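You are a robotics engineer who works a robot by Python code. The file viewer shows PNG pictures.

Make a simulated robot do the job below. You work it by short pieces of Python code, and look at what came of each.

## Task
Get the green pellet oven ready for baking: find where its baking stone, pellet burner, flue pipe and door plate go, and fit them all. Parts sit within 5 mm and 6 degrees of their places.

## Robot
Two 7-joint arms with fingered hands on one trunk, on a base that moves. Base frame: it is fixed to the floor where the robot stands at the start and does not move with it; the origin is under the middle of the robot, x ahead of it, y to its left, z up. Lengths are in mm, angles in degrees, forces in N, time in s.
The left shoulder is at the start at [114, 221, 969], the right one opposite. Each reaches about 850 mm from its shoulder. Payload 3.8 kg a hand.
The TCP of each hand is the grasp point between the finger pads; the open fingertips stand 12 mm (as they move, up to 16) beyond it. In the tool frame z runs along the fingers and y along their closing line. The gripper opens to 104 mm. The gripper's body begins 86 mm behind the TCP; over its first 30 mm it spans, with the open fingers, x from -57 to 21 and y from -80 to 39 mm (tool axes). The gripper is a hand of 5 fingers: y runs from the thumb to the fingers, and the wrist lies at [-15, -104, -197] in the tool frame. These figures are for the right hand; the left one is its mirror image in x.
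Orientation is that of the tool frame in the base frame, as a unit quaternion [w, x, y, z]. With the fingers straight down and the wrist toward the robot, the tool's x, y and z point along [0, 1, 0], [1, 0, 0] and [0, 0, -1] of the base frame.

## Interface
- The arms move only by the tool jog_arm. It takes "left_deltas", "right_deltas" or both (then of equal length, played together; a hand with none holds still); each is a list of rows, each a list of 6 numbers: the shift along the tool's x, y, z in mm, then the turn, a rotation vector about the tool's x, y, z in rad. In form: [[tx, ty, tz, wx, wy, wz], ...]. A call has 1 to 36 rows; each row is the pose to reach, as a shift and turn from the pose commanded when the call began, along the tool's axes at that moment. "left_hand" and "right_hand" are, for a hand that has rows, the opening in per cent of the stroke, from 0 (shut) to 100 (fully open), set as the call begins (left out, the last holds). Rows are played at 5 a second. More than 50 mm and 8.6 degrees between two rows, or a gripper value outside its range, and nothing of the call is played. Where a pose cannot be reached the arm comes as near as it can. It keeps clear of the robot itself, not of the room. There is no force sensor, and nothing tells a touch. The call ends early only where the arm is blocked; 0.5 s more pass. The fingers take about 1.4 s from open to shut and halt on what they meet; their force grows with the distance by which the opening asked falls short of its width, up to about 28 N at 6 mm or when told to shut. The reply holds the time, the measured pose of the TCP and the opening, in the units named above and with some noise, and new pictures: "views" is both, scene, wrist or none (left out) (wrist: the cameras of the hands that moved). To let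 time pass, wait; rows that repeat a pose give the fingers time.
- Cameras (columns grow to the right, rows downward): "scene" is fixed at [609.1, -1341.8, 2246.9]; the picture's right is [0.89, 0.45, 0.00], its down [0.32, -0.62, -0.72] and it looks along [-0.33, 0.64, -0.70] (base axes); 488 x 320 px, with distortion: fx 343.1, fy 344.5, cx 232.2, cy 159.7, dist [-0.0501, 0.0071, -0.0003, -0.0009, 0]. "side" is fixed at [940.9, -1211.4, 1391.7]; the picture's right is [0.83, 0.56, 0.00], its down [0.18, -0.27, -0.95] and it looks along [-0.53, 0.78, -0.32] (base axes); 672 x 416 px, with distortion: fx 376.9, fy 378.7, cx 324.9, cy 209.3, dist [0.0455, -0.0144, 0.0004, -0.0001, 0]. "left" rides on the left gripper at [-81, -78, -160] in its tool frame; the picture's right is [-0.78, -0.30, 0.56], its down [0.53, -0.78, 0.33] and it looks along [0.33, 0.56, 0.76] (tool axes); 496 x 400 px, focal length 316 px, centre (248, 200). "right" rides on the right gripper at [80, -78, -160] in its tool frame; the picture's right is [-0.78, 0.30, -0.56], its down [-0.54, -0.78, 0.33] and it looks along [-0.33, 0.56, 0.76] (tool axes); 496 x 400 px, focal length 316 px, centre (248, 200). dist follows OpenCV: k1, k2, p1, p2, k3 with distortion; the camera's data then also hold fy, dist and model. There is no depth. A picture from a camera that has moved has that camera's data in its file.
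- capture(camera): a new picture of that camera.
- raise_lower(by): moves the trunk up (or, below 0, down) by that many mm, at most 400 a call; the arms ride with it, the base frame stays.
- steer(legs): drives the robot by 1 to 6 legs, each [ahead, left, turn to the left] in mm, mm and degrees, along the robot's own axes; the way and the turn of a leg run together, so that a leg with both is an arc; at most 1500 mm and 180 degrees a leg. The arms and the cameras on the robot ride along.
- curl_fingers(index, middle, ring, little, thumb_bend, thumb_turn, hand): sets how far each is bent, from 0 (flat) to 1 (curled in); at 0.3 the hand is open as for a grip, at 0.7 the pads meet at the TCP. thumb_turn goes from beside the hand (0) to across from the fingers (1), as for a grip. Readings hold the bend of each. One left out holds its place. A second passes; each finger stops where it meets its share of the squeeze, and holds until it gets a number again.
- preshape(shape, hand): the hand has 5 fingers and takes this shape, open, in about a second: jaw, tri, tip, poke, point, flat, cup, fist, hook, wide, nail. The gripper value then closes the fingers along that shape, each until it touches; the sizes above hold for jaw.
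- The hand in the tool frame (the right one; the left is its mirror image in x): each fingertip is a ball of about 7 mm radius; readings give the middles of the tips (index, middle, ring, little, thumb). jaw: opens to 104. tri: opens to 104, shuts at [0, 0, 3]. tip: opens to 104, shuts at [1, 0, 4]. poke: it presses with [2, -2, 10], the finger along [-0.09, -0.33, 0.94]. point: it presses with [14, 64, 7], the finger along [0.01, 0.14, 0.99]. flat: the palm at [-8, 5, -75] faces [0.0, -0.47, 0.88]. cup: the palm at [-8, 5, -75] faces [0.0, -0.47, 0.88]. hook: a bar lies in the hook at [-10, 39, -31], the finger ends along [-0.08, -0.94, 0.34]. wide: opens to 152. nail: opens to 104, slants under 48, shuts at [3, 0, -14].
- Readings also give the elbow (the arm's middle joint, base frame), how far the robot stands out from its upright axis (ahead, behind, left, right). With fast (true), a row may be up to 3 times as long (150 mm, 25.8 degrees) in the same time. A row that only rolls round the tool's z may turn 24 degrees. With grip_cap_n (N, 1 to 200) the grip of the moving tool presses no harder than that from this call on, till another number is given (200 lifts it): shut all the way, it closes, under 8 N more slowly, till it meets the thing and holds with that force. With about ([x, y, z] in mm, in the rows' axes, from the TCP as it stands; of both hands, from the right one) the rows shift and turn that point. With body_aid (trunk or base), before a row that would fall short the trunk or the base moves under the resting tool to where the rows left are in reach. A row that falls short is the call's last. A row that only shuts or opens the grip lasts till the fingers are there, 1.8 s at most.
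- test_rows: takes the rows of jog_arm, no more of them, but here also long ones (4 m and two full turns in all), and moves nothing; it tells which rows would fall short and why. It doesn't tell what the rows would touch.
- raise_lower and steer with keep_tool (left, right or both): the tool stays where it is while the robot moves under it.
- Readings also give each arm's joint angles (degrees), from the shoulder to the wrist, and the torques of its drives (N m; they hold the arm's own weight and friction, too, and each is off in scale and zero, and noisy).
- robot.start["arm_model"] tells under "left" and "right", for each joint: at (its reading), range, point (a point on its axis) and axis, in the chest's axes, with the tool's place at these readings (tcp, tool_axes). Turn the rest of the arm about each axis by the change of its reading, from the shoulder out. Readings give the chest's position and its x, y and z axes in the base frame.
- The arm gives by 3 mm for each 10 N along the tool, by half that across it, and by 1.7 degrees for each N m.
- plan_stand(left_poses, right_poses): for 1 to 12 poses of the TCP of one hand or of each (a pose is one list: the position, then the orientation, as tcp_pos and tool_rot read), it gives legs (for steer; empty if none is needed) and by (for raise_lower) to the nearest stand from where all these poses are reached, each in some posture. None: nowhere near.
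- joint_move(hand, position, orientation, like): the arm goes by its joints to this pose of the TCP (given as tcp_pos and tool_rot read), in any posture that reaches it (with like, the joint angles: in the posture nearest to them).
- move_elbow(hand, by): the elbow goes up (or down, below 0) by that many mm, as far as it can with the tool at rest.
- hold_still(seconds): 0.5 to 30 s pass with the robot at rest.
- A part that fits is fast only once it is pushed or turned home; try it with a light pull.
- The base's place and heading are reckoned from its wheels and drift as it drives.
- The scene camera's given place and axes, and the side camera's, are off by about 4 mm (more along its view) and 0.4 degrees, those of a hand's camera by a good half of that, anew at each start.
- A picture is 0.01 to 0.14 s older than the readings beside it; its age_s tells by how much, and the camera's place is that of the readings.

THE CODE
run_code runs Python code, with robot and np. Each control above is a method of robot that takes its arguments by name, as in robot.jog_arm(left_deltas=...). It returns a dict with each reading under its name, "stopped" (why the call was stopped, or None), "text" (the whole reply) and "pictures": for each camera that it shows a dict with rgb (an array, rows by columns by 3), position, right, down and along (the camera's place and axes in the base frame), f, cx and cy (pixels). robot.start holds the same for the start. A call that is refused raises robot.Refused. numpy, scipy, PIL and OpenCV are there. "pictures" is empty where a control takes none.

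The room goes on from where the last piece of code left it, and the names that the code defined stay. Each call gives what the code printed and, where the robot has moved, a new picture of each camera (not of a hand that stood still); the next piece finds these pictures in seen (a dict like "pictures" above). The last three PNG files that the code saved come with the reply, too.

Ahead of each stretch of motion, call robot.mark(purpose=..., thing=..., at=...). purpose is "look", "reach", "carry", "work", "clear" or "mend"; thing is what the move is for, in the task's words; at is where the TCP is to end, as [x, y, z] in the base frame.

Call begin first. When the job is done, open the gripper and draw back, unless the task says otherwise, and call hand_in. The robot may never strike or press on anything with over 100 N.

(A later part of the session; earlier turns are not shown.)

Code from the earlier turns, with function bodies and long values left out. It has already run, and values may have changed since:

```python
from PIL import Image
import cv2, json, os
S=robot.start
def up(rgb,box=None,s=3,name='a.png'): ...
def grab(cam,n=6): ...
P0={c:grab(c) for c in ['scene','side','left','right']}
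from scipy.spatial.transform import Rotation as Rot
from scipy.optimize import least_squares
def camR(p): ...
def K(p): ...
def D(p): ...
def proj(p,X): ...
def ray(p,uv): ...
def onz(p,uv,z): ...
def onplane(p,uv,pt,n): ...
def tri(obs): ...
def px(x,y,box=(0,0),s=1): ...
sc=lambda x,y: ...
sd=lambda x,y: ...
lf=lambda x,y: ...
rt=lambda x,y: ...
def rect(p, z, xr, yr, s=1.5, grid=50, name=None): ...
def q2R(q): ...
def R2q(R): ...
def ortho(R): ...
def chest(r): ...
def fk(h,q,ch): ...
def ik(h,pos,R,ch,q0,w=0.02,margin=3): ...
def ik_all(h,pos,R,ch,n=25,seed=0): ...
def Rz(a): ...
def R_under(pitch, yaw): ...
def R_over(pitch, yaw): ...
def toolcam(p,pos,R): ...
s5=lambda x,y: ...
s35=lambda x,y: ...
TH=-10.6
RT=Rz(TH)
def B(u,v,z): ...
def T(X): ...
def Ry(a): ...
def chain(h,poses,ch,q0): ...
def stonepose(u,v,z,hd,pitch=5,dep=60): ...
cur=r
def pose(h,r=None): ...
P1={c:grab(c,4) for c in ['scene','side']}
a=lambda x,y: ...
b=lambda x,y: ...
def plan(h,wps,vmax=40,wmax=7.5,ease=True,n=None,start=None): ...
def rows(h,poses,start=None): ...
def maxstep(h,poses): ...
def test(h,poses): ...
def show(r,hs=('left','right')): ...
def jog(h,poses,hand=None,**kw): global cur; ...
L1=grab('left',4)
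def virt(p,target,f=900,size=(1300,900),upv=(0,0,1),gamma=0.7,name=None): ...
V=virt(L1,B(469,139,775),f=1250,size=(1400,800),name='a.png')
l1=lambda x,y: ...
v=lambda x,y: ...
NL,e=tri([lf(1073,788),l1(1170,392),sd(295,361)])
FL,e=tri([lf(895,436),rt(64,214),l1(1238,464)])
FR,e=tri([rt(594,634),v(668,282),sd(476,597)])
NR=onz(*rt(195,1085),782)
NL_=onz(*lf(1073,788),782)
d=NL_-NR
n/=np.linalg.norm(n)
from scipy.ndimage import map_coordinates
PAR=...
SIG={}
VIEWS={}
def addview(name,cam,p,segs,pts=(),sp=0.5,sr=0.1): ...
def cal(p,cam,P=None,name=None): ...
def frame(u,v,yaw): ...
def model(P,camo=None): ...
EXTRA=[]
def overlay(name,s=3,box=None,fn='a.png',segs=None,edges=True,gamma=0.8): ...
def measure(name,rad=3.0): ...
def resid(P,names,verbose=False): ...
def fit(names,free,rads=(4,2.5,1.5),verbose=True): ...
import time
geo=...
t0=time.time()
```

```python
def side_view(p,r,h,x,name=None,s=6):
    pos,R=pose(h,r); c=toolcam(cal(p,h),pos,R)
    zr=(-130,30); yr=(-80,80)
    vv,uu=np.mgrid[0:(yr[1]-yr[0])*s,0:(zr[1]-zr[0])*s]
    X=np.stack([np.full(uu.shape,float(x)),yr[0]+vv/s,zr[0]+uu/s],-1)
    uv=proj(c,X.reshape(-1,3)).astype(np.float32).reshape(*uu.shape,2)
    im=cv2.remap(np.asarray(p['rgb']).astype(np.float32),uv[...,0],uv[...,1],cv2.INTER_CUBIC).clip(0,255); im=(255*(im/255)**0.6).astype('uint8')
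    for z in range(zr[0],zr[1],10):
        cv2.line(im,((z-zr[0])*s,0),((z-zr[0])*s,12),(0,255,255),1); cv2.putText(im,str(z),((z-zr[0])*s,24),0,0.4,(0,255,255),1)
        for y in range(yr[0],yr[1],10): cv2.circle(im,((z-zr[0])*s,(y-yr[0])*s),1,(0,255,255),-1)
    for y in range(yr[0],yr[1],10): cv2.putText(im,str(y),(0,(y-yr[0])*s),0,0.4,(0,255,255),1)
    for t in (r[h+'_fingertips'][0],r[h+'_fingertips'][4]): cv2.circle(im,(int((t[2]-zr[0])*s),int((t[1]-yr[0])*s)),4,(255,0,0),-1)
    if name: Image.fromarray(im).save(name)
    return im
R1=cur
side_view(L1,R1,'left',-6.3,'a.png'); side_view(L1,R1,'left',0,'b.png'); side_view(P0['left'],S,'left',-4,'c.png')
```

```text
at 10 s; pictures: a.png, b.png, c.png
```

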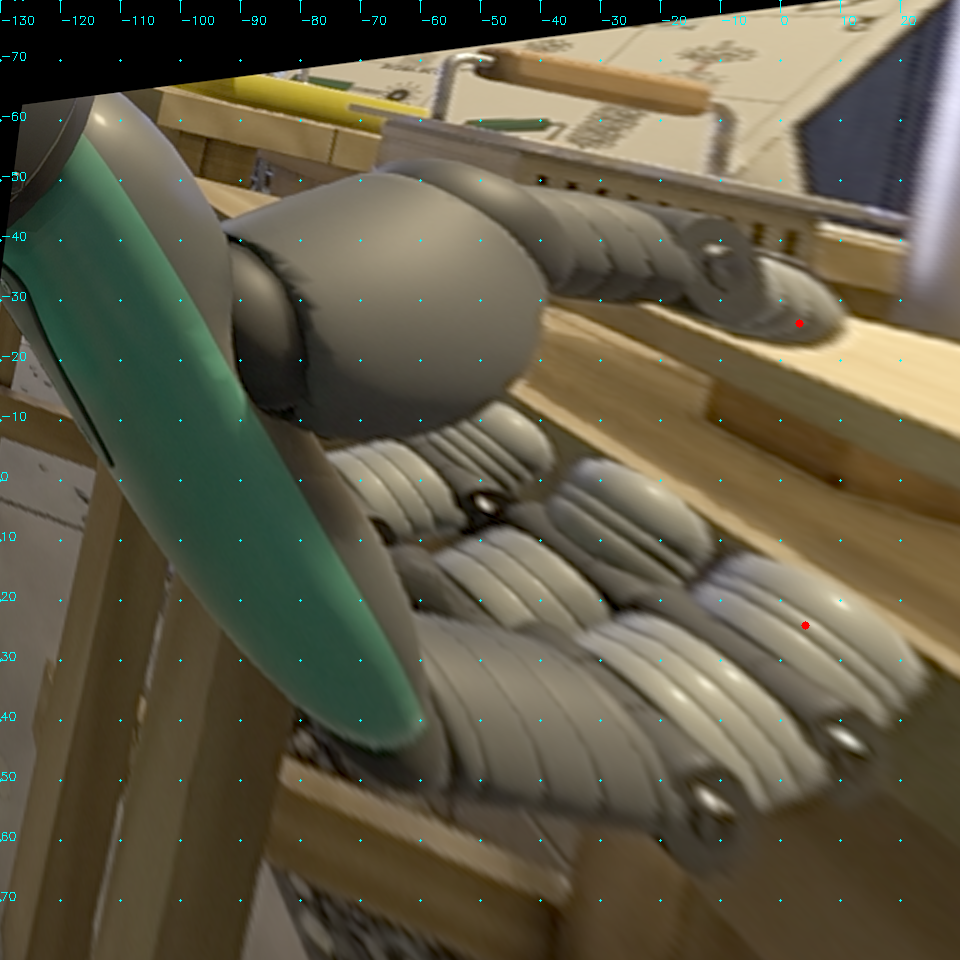

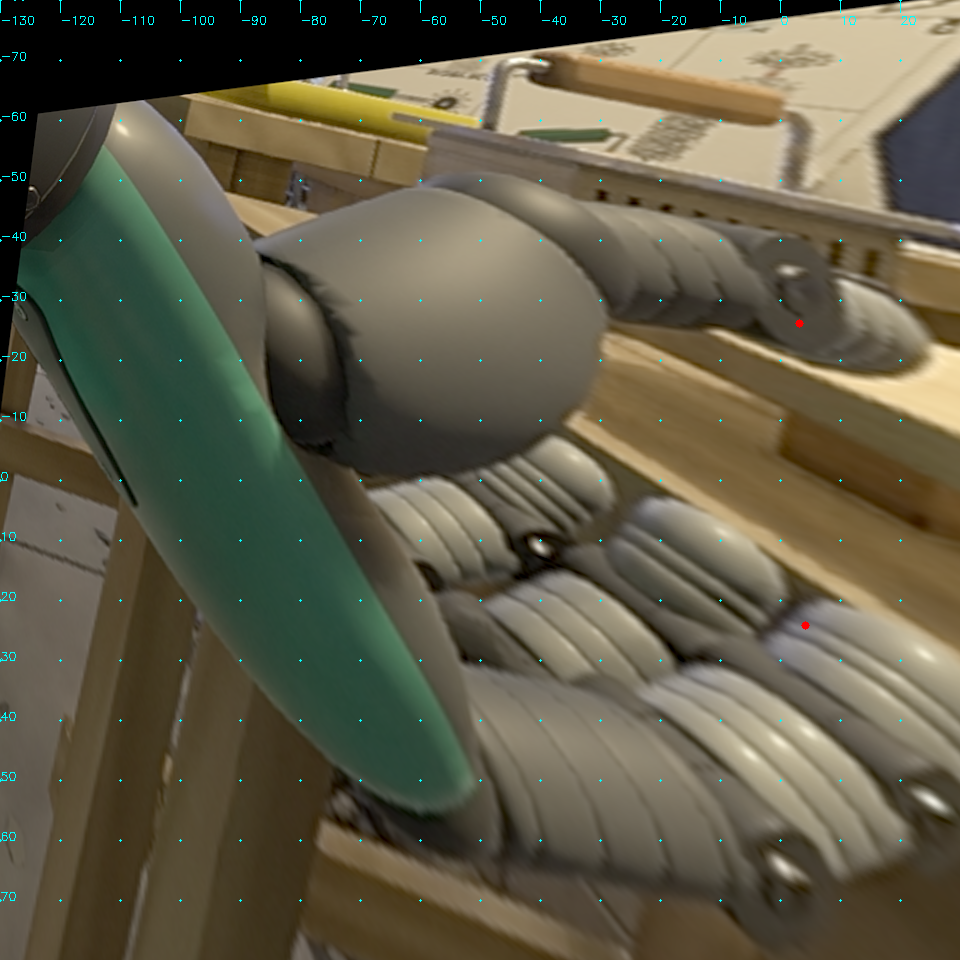

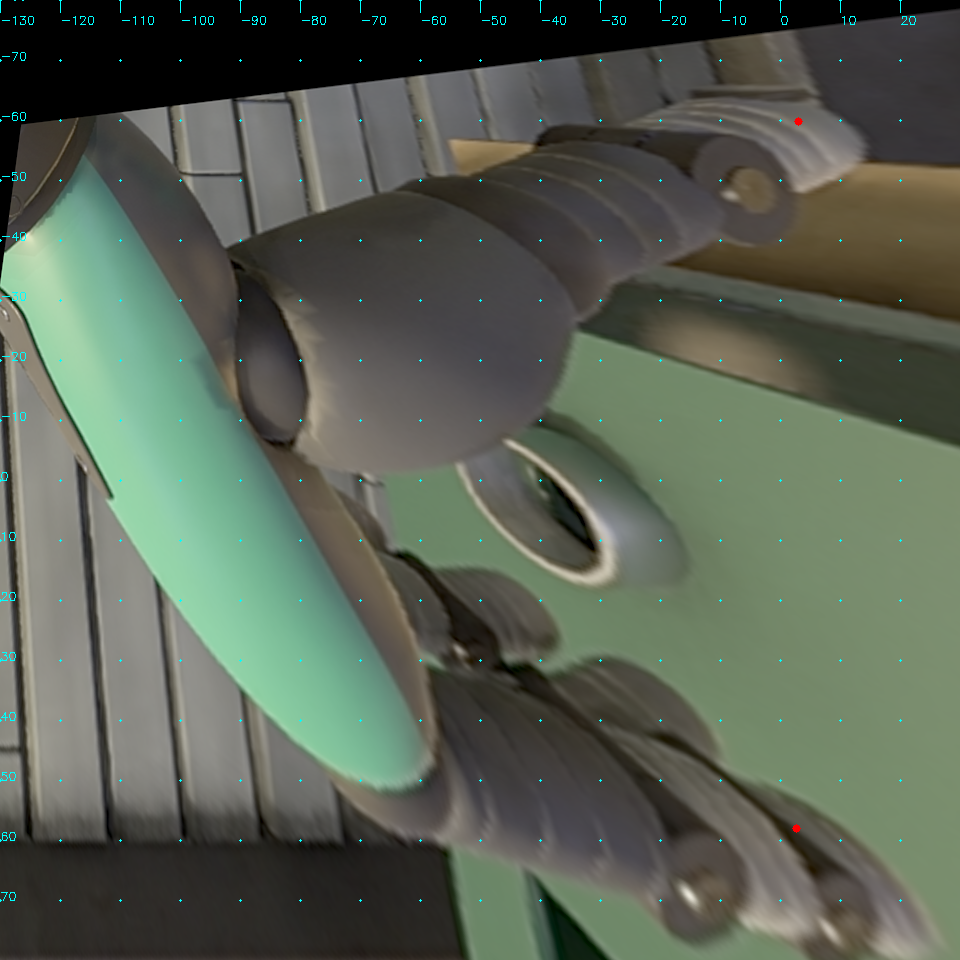

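```python
robot.mark(purpose='reach',thing='baking stone',at=[490,55,790])
r=robot.curl_fingers(index=0.12,middle=0.12,ring=0.12,little=0.12,thumb_bend=0.95,thumb_turn=1.0,hand='left'); cur=r
print(r['left_bend'],r['left_fingertips'],r['left_opening'],r['left_shape'])
L2=grab('left',3); R2=r
up(255*(L2['rgb']/255)**0.6,None,2.5,'a.png')
Rr=grab('right',2); up(Rr['rgb'],None,2,'b.png')
sdp=grab('side',4); up(255*(sdp['rgb']/255)**0.7,(345,205,425,285),12,'c.png')
```

```text
[0.18, 0.18, 0.17, 0.14, 1.0, 0.71] [[-7.9, 77.4, -7.6], [11.3, 80.0, -1.7], [29.6, 76.6, -7.2], [48.6, 67.9, -28.9], [-11.5, 31.9, -26.1]] 34.8 fingers
at 11 s; pictures: scene, side, a.png, b.png, c.png
```

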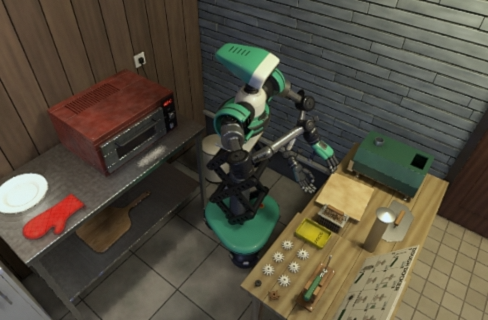

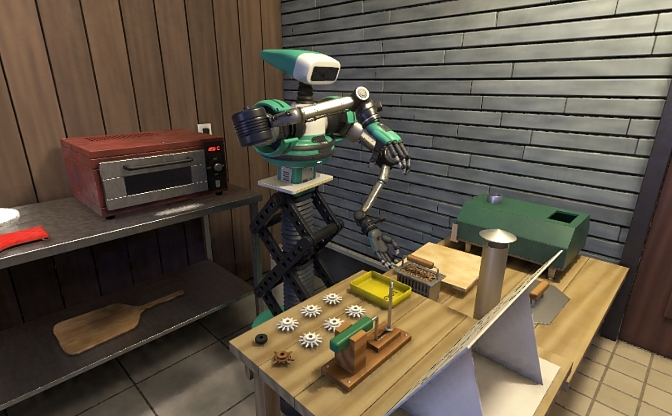

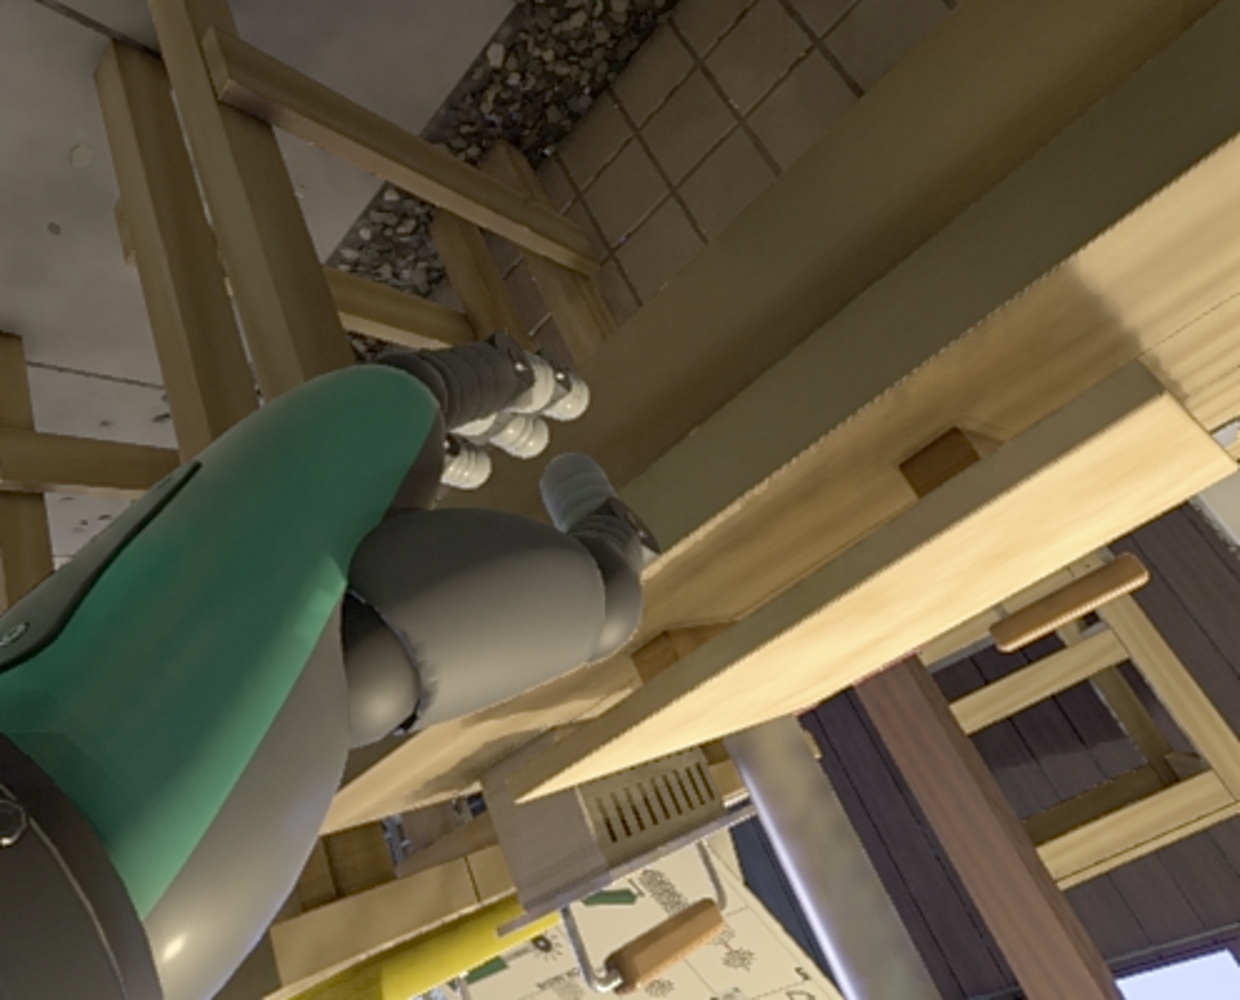

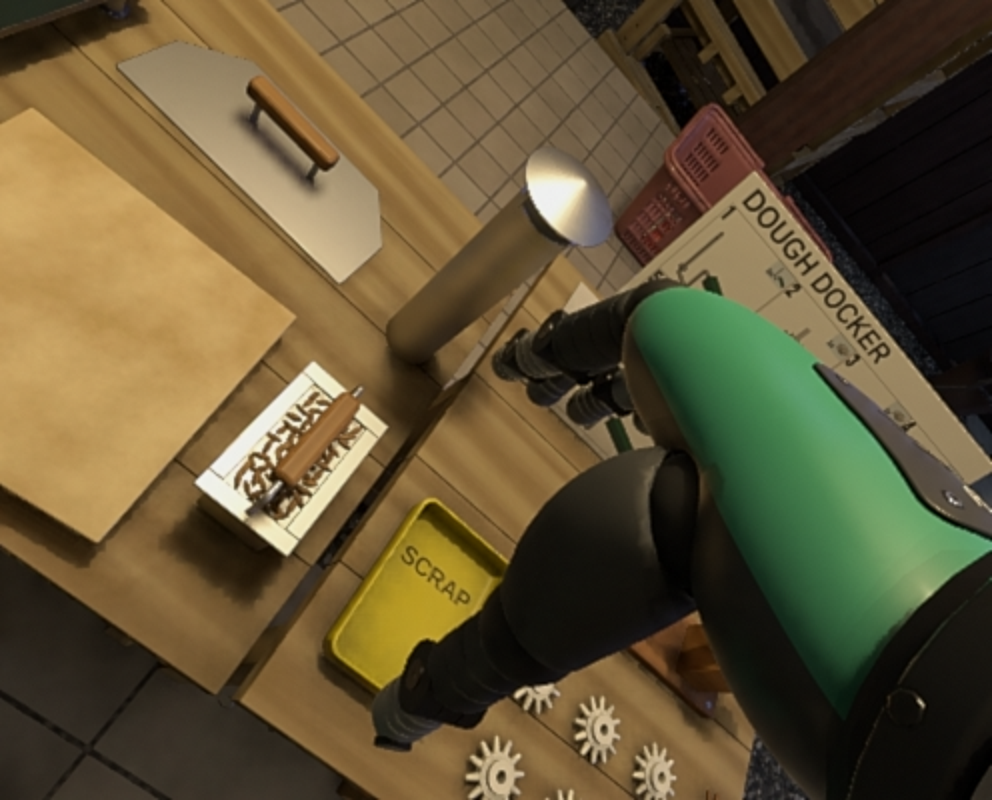

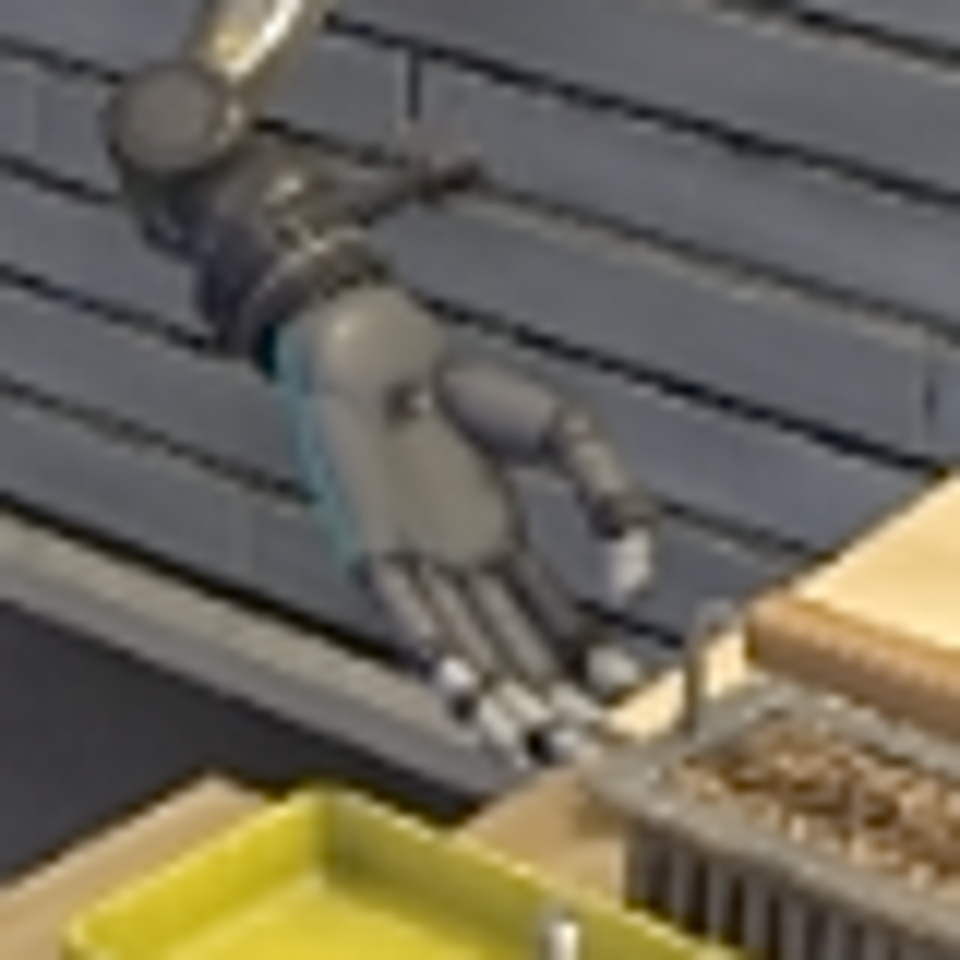

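```python
r=robot.capture(camera='left'); print({k:r[k] for k in r if k.startswith('left')}, r.get('t'))
Vc=virt(cal(L1,'left',name='L1'),B(469,139,775),f=1250,size=(1400,800))
for uv in [(246,557),(353,543),(793,477),(859,468)]:
    o,d=ray(V,np.array(uv,float)); q=proj(L1,o+d*200)[0]
    print('batten',T(onz(cal(L1,'left',name='L1'),q,740.3)))
def chest_at(by):  # by relative to the start height
    return np.array([77.5-89.6*by/230,0.5,984.7+251.3*by/230]),Ry(21.6-18.1*by/230)
def flatpose(u,v,z,hd,phi=58,a_edge=-12,xc=25):
    # stone rear-edge centre (underside) at u,v,z
    R=R_under(phi,TH+hd); y=0.88*a_edge-0.47*(2-68.35); zz=0.47*a_edge+0.88*(2-68.35)
    return B(u,v,z)-R@np.array([xc,y,zz]),R
wp=[(380,132,765,4.6),(430,136,765,4.6),(400,170,810,-8),(330,270,810,-22),(265,400,810,-12),(255,485,805,0),(420,485,798,0),(460,485,800,0)]
for by in (230,150,100):
    print('by',by)
    for seed in ([30,30,-90,80,-40,-80,-80],):
        o=chain('left',[flatpose(*a) for a in wp],chest_at(by),seed)
        for q,e,p in o: print('   ',q.round(0),round(e,1),'elb',T(p[3]).round(0),'wr',T(p[5]).round(0))
```

```text
{} None
batten [511.9 223.  740.3]
batten [512.4 200.9 740.3]
batten [523.   82.5 740.3]
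batten [524.1  60.5 740.3]
by 230
    [  34.   17. -109.   60.  -78.  -95.  -39.] 0.1 elb [113. 304. 981.] wr [203. 128. 718.]
    [  37.   12. -107.   50.  -76.  -90.  -34.] 0.0 elb [130. 281. 985.] wr [253. 132. 718.]
    [  45.   30. -113.   75.  -84.  -87.  -33.] 0.0 elb [ 126.  376. 1026.] wr [226. 205. 763.]
    [  49.   47. -124.   78.  -99.  -91.  -16.] 0.0 elb [  92.  441. 1068.] wr [170. 345. 763.]
    [  44.   58. -125.   74.  -96. -101.   -8.] 0.0 elb [  43.  471. 1088.] wr [ 94. 447. 763.]
    [  39.   59. -121.   65.  -85. -103.   -1.] 0.0 elb [  30.  471. 1083.] wr [ 78. 495. 758.]
    [  44.   38. -116.   34.  -80.  -86.   11.] 0.1 elb [ 106.  405. 1037.] wr [243. 495. 751.]
    [  42.   25. -115.   12.  -79.  -81.   21.] 3.3 elb [ 125.  352. 1010.] wr [281. 493. 757.]
by 150
    [  41.   32. -102.   92.  -85.  -93.  -57.] 0.0 elb [121. 380. 913.] wr [203. 128. 718.]
    [  44.   29. -100.   86.  -81.  -88.  -54.] 0.0 elb [140. 370. 916.] wr [253. 132. 718.]
    [  50.   46. -105.  103.  -88.  -80.  -48.] 0.0 elb [118. 440. 966.] wr [226. 205. 763.]
    [  54.   67. -113.  105. -108.  -79.  -23.] 0.0 elb [  58.  498. 1033.] wr [170. 345. 763.]
    [  50.   80. -116.  100. -108.  -91.  -13.] 0.0 elb [   5.  514. 1073.] wr [ 94. 447. 763.]
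    [  49.   81. -116.   93.  -97.  -96.   -9.] 0.0 elb [  -1.  514. 1077.] wr [ 78. 495. 758.]
    [  58.   64. -109.   76.  -90.  -80.   -5.] 0.0 elb [  75.  495. 1034.] wr [243. 495. 751.]
    [  60.   60. -108.   70.  -89.  -77.   -4.] 0.0 elb [  97.  485. 1025.] wr [283. 495. 753.]
by 100
    [ 43.  39. -98. 107. -87. -90. -66.] 0.0 elb [120. 410. 867.] wr [203. 128. 718.]
    [ 46.  36. -95. 102. -83. -85. -63.] 0.0 elb [140. 402. 869.] wr [253. 132. 718.]
    [ 51.  53. -99. 117. -88. -75. -55.] 0.0 elb [110. 467. 925.] wr [226. 205. 763.]
    [  53.   78. -105.  119. -111.  -72.  -25.] 0.0 elb [  34.  516. 1010.] wr [170. 345. 763.]
    [  49.   92. -108.  113. -112.  -87.  -13.] 0.0 elb [ -16.  520. 1065.] wr [ 94. 447. 763.]
    [  49.   94. -109.  106. -102.  -92.   -9.] 0.0 elb [ -21.  520. 1071.] wr [ 78. 495. 758.]
    [  60.   77. -101.   92.  -94.  -74.   -9.] 0.0 elb [  48.  517. 1015.] wr [243. 495. 751.]
    [ 63.  72. -99.  87. -92. -70.  -9.] 0.0 elb [  70.  512. 1004.] wr [283. 495. 753.]
at 11 s; pictures: none, as the robot has not moved
```

```python
def handcam(h,pos,R):
    c=toolcam(P0[h],*pose(h,S)); q=dict(c); q['position']=pos+R@c['position']
    for k in['right','down','along']: q[k]=R@c[k]
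    return q
mouth=[B(530,340,785),B(530,630,785),B(530,390,929),B(530,580,929),B(780,485,795),B(530,485,795)]
for wr,yaw,pit in [((190,260,900),25,12),((190,260,900),35,12),((190,240,890),40,20),((190,220,880),45,25),((190,280,880),35,25)]:
    R=R_under(pit,TH+yaw); p=B(*wr)-R@[15,-104,-197]; c=handcam('left',p,R)
    print(wr,yaw,pit,'tcp',T(p).round(0),'cam',T(c['position']).round(0),proj(c,mouth).round(0).tolist())
```

```text
(190, 260, 900) 25 12 tcp [378. 364. 839.] cam [187. 365. 881.] [[227.0, 253.0], [454.0, 148.0], [333.0, 367.0], [506.0, 281.0], [324.0, 255.0], [348.0, 207.0]]
(190, 260, 900) 35 12 tcp [357. 395. 839.] cam [169. 363. 881.] [[180.0, 277.0], [390.0, 191.0], [275.0, 393.0], [428.0, 312.0], [273.0, 281.0], [297.0, 238.0]]
(190, 240, 890) 40 20 tcp [349. 393. 860.] cam [161. 342. 877.] [[152.0, 255.0], [348.0, 167.0], [250.0, 355.0], [380.0, 274.0], [237.0, 256.0], [265.0, 213.0]]
(190, 220, 880) 45 25 tcp [337. 388. 869.] cam [153. 320. 871.] [[132.0, 248.0], [318.0, 160.0], [232.0, 340.0], [348.0, 259.0], [210.0, 247.0], [242.0, 204.0]]
(190, 280, 880) 35 25 tcp [364. 420. 869.] cam [171. 385. 871.] [[130.0, 245.0], [338.0, 138.0], [235.0, 342.0], [372.0, 252.0], [231.0, 233.0], [248.0, 194.0]]
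at 11 s; pictures: none, as the robot has not moved
```

```python
R=R_under(12,TH+22); p=B(195,245,895)-R@[15,-104,-197]
print(proj(handcam('left',p,R),mouth).round(0).tolist())
robot.mark(purpose='look',thing='green pellet oven (mouth, floor and door slots)',at=list(map(float,p)))
ps=plan('left',[(p,R)]); test('left',ps)
r=jog('left',ps); print(r['left_bend'],r['left_fingertips'])
L3=grab('left',8); R3=r
V=virt(cal(L3,'left'),B(530,485,840),f=1150,size=(1400,900),gamma=0.5,name='a.png')
```

```text
[[255.0, 242.0], [494.0, 127.0], [369.0, 359.0], [557.0, 267.0], [349.0, 244.0], [380.0, 192.0]]
test 8 [32.6  5.1] every row is in reach
left fingertips at the last pose, as now bent (base frame): [[451.0, 272.0, 758.0], [461.0, 254.0, 756.0], [458.0, 234.0, 758.0], [441.0, 212.0, 762.0], [423.0, 270.0, 799.0]]
t 13.2 stopped None
left T [387.8 339.7 834.5] err [-0.3  0.5  0.3] [ 0.2 -0.  -0.2] open 46.5 q [59.0, 55.3, -117.1, 112.6, -28.0, -76.2, -55.2] tau [9.32, 3.66, 5.18, 2.69, -1.12, -0.84, 0.04] elbT [  91.   468.5 1112.5]
[0.11, 0.12, 0.12, 0.12, 1.0, 0.27] [[-9.0, 82.3, -11.1], [11.1, 89.2, -5.7], [30.3, 84.5, -11.8], [47.9, 68.8, -29.3], [-36.9, 33.1, -33.9]]
at 13 s; pictures: scene, left, side, a.png
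```

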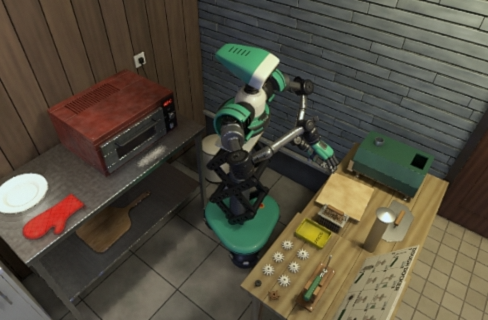

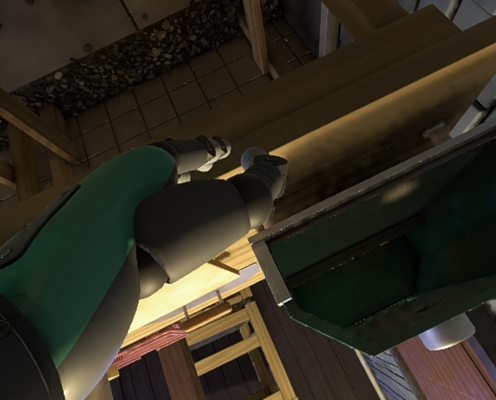

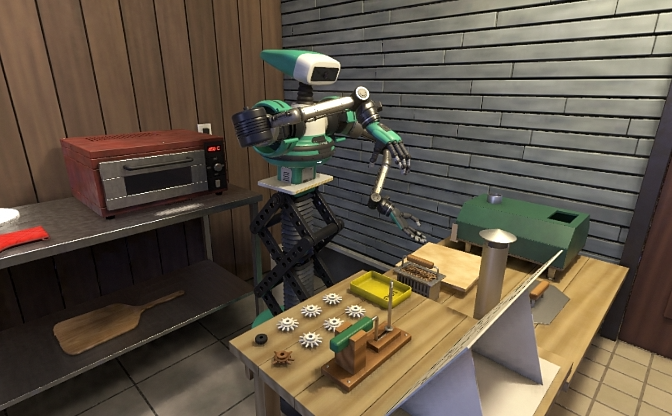

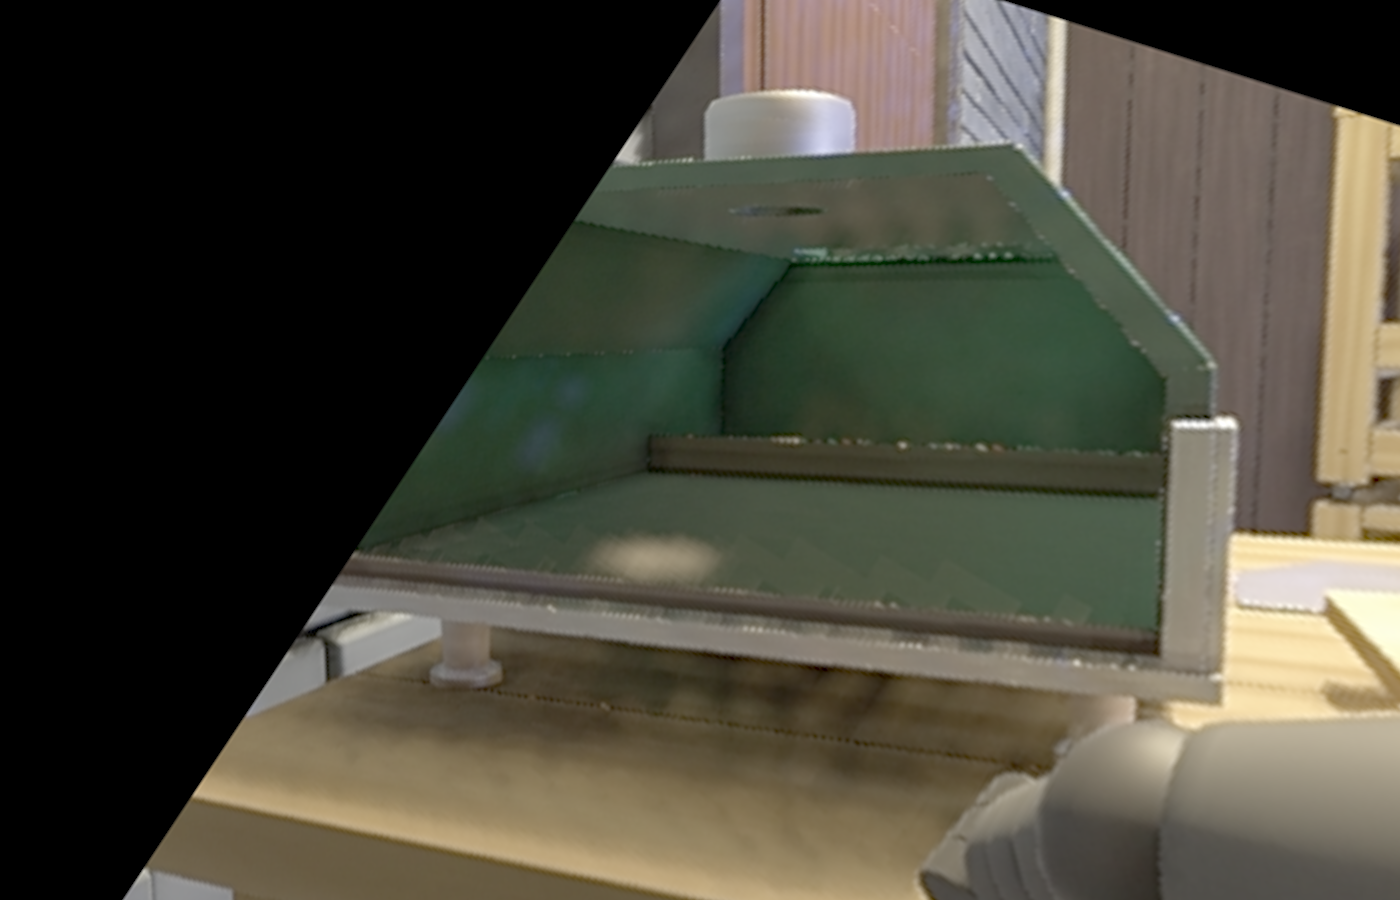

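```python
v=lambda x,y:(V,np.array([x,y],float))
U=B(1,0,0);Vv=B(0,1,0)
def onu(o,u): return T(onplane(*o,B(u,0,0),U))
def onv(o,vv): return T(onplane(*o,B(0,vv,0),Vv))
print('cam',T(V['position']))
for nm,uv in [('top outer corner',(1020,145)),('top inner corner',(992,177)),('shoulder outer',(1216,366)),('shoulder inner',(1166,378)),('lip top a',(400,558)),('lip top b',(1150,628)),('lip bot a',(400,582)),('lip bot b',(1150,655))]:
    print(nm,onu(v(*uv),529.8))
for u in (505,510,515):
  for nm,uv in [('sill top a',(400,594)),('sill top b',(1150,670)),('sill bot a',(400,617)),('sill bot b',(1215,702)),('br top in',(1171,428)),('br top out',(1237,424))]:
    print(u,nm,onu(v(*uv),u))
for nm,uv in [('stop top left',(650,435)),('stop bot left',(649,472)),('floor left near',(380,546)),('back corner',(722,400)),('shoulder in left',(500,356))]:
    print(nm,onv(v(*uv),485+135))
V2=virt(cal(L3,'left'),B(520,360,815),f=3500,size=(1200,1100),gamma=0.5,name='a.png')
V3=virt(cal(P0['left'],'left',name='L0'),B(520,345,820),f=6000,size=(1100,900),upv=U,gamma=0.6,name='b.png')
V4=virt(cal(P1['side'],'side'),B(520,345,820),f=8000,size=(900,800),gamma=0.6,name='c.png')
```

```text
cam [202.1 351.1 878. ]
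top outer corner [529.8 391.3 926.9]
top inner corner [529.8 398.5 918.8]
shoulder outer [529.8 340.2 867.8]
shoulder inner [529.8 352.1 864.5]
lip top a [529.8 598.6 797.3]
lip top b [529.8 353.4 796.9]
lip bot a [529.8 598.8 788.7]
lip bot b [529.8 353.1 789.5]
505 sill top a [505.  580.2 791.5]
505 sill top b [505.  352.8 792.3]
505 sill bot a [505.  580.5 783.8]
505 sill bot b [505.  337.6 786. ]
505 br top in [505.  350.4 853.4]
505 br top out [505.  335.8 854.8]
510 sill top a [510.  584.  790.1]
510 sill top b [510.  352.8 790.9]
510 sill bot a [510.  584.3 782.3]
510 sill bot b [510.  337.4 784.5]
510 br top in [510.  350.4 852.9]
510 br top out [510.  335.6 854.4]
515 sill top a [515.  587.8 788.6]
515 sill top b [515.  352.9 789.5]
515 sill bot a [515.  588.1 780.7]
515 sill bot b [515.  337.2 782.9]
515 br top in [515.  350.4 852.5]
515 br top out [515.  335.3 854. ]
stop top left [786.3 620.  817.5]
stop bot left [784.7 620.  796.8]
floor left near [546.5 620.  797.1]
back corner [898.2 620.  830.6]
shoulder in left [631.6 620.  865.4]
at 13 s; pictures: a.png, b.png, c.png
```

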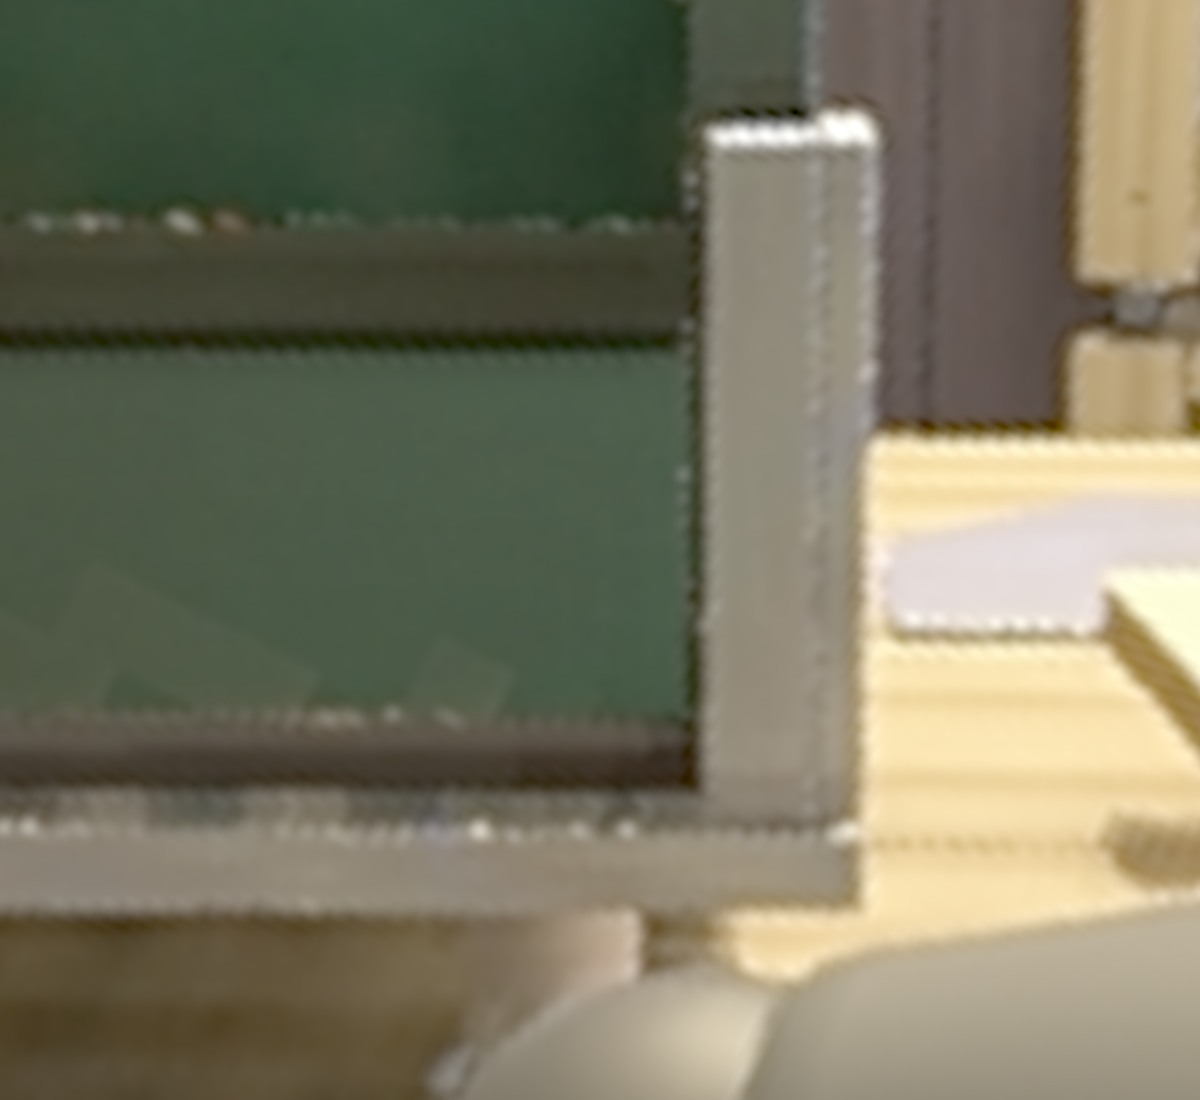

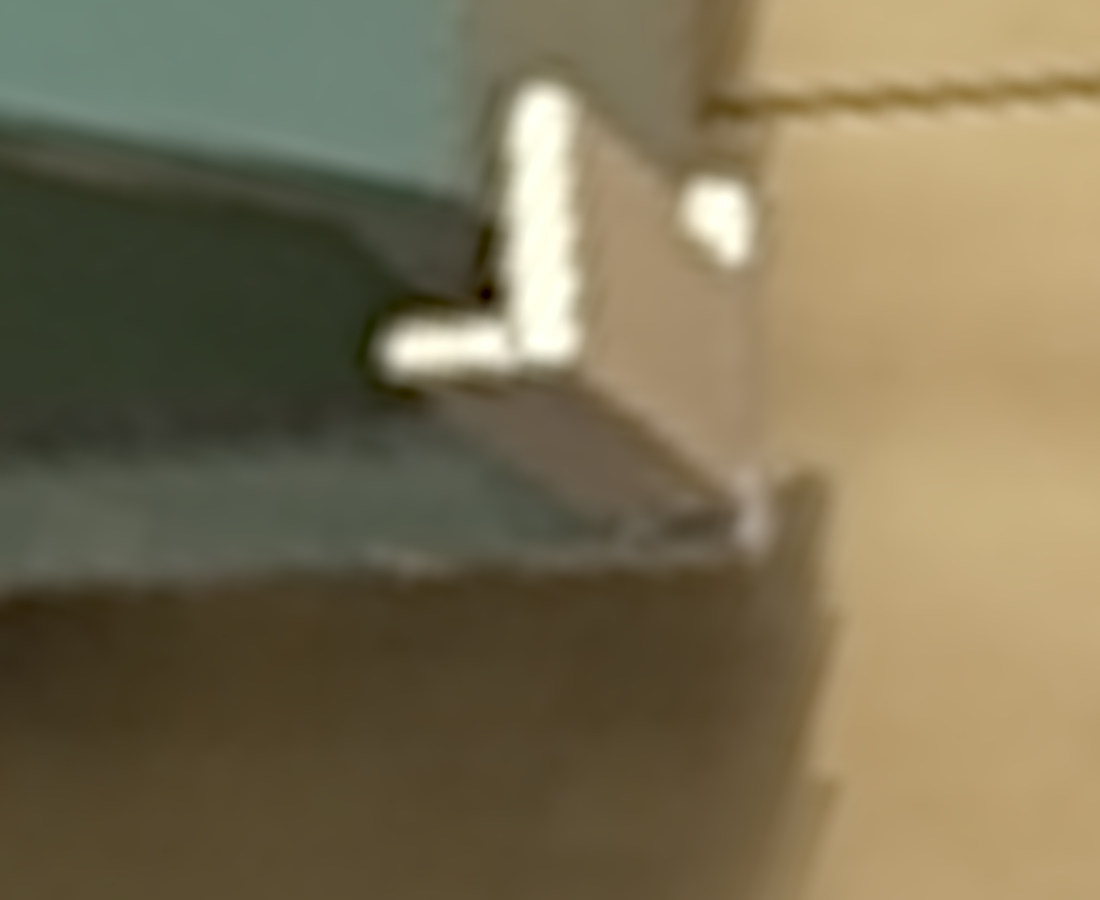

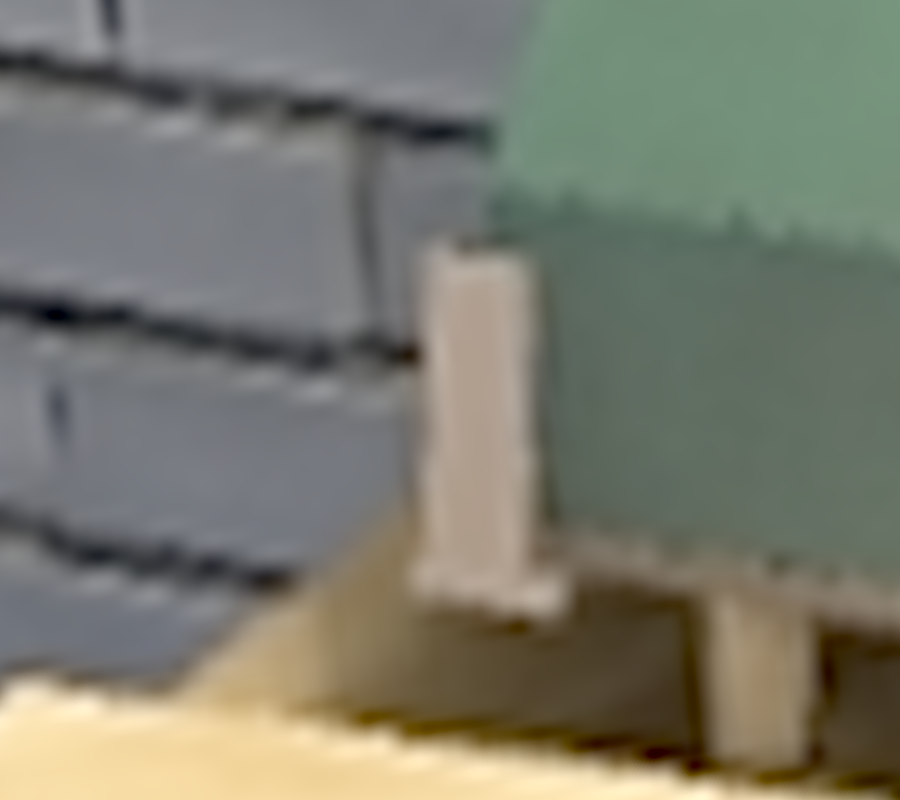

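```python
PAR.update(iw=134.5,zf=797,zs=789.3,stp=255.5,su0=-16,zsb=781,bo=149.5,bi=134.5,zbt=853.5,it=87,iz=919,izs=865.5,lipt=3.5,bu1=8,czz=0)
PAR.update(cu=62,cr=26,ci=22.5,cz=957)
def ex1(P,M,seg,circ,camo):
    F=frame(P['ou'],P['ov'],P['oy']); w=P['iw']; zf=P['zf']
    seg('ffront',F(0,-w,zf),F(0,w,zf)); seg('ffb',F(0,-w,P['zs']),F(0,w,P['zs']))
    seg('stopb',F(P['stp'],-w,zf),F(P['stp'],w,zf)); seg('stopt',F(P['stp'],-w,zf+20),F(P['stp'],w,zf+20)); seg('stopl',F(P['stp'],w,zf),F(P['stp'],w,zf+20))
    seg('floorl',F(0,w,zf),F(P['stp'],w,zf))
    u0=P['su0']; seg('sillt',F(u0,-P['bo'],P['zs']),F(u0,P['bo'],P['zs'])); seg('sillb',F(u0,-P['bo'],P['zsb']),F(u0,P['bo'],P['zsb']))
    for s,nm in((-1,'r'),(1,'l')):
        seg('bi'+nm,F(u0,s*P['bi'],P['zs']),F(u0,s*P['bi'],P['zbt'])); seg('bo'+nm,F(u0,s*P['bo'],P['zs']),F(u0,s*P['bo'],P['zbt']))
        seg('bt'+nm,F(u0,s*P['bi'],P['zbt']),F(u0,s*P['bo'],P['zbt'])); seg('bts'+nm,F(u0,s*P['bo'],P['zbt']),F(P['bu1'],s*P['bo'],P['zbt']))
        seg('btb'+nm,F(u0+P['lipt'],s*P['bi'],P['zbt']),F(u0+P['lipt'],s*(P['bo']-4),P['zbt']))
        seg('iv'+nm,F(0,s*w,zf),F(0,s*w,P['izs'])); seg('is'+nm,F(0,s*w,P['izs']),F(0,s*P['it'],P['iz']))
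    seg('itop',F(0,-P['it'],P['iz']),F(0,P['it'],P['iz']))
    c=F(P['cu'],0,0)
    if camo is not None:
        d=c[:2]-camo[:2]; D_=np.linalg.norm(d); d/=D_; n=np.array([-d[1],d[0]]); s_=P['cr']/D_
        for s,nm in((-1,'r'),(1,'l')):
            q=c[:2]+P['cr']*(s*n*np.sqrt(1-s_*s_)-d*s_); seg('cs'+nm,np.array([*q,P['oz']]),np.array([*q,P['cz']]))
EXTRA[:]=[ex1]
addview('L3','left',L3,[('otn',0.05,0.85),'osnr',('ovnr',0.02,0.13),('ivr',0.83,0.97),('ffront',0.05,0.9),('stopb',0.1,0.95),('stopl',0.2,0.8),('sillb',0.05,0.85),('sillt',0.1,0.85,1.5),'bir','bor',('tn',0.85,0.95),('csl',0.55,0.85),('csr',0.55,0.85),('itop',0.1,0.9),('isr',0.1,0.9)])
VIEWS['L0']['segs']+= [('sillt',0.1,0.45),('btr',0.2,0.9,2),('btsr',0.1,0.9,2)]
overlay('L3',4,(230,100,496,380),fn='a.png',gamma=0.5); overlay('L0',7,(180,200,380,330),fn='b.png',segs=VIEWS['L0']['segs']+['co','ci','cb','btbr','csl','csr'],edges=False)
overlay('SD',14,(470,185,520,215),fn='c.png',segs=['co','cb','csl','csr'],edges=False)
```

```text
at 13 s; pictures: a.png, b.png, c.png
```

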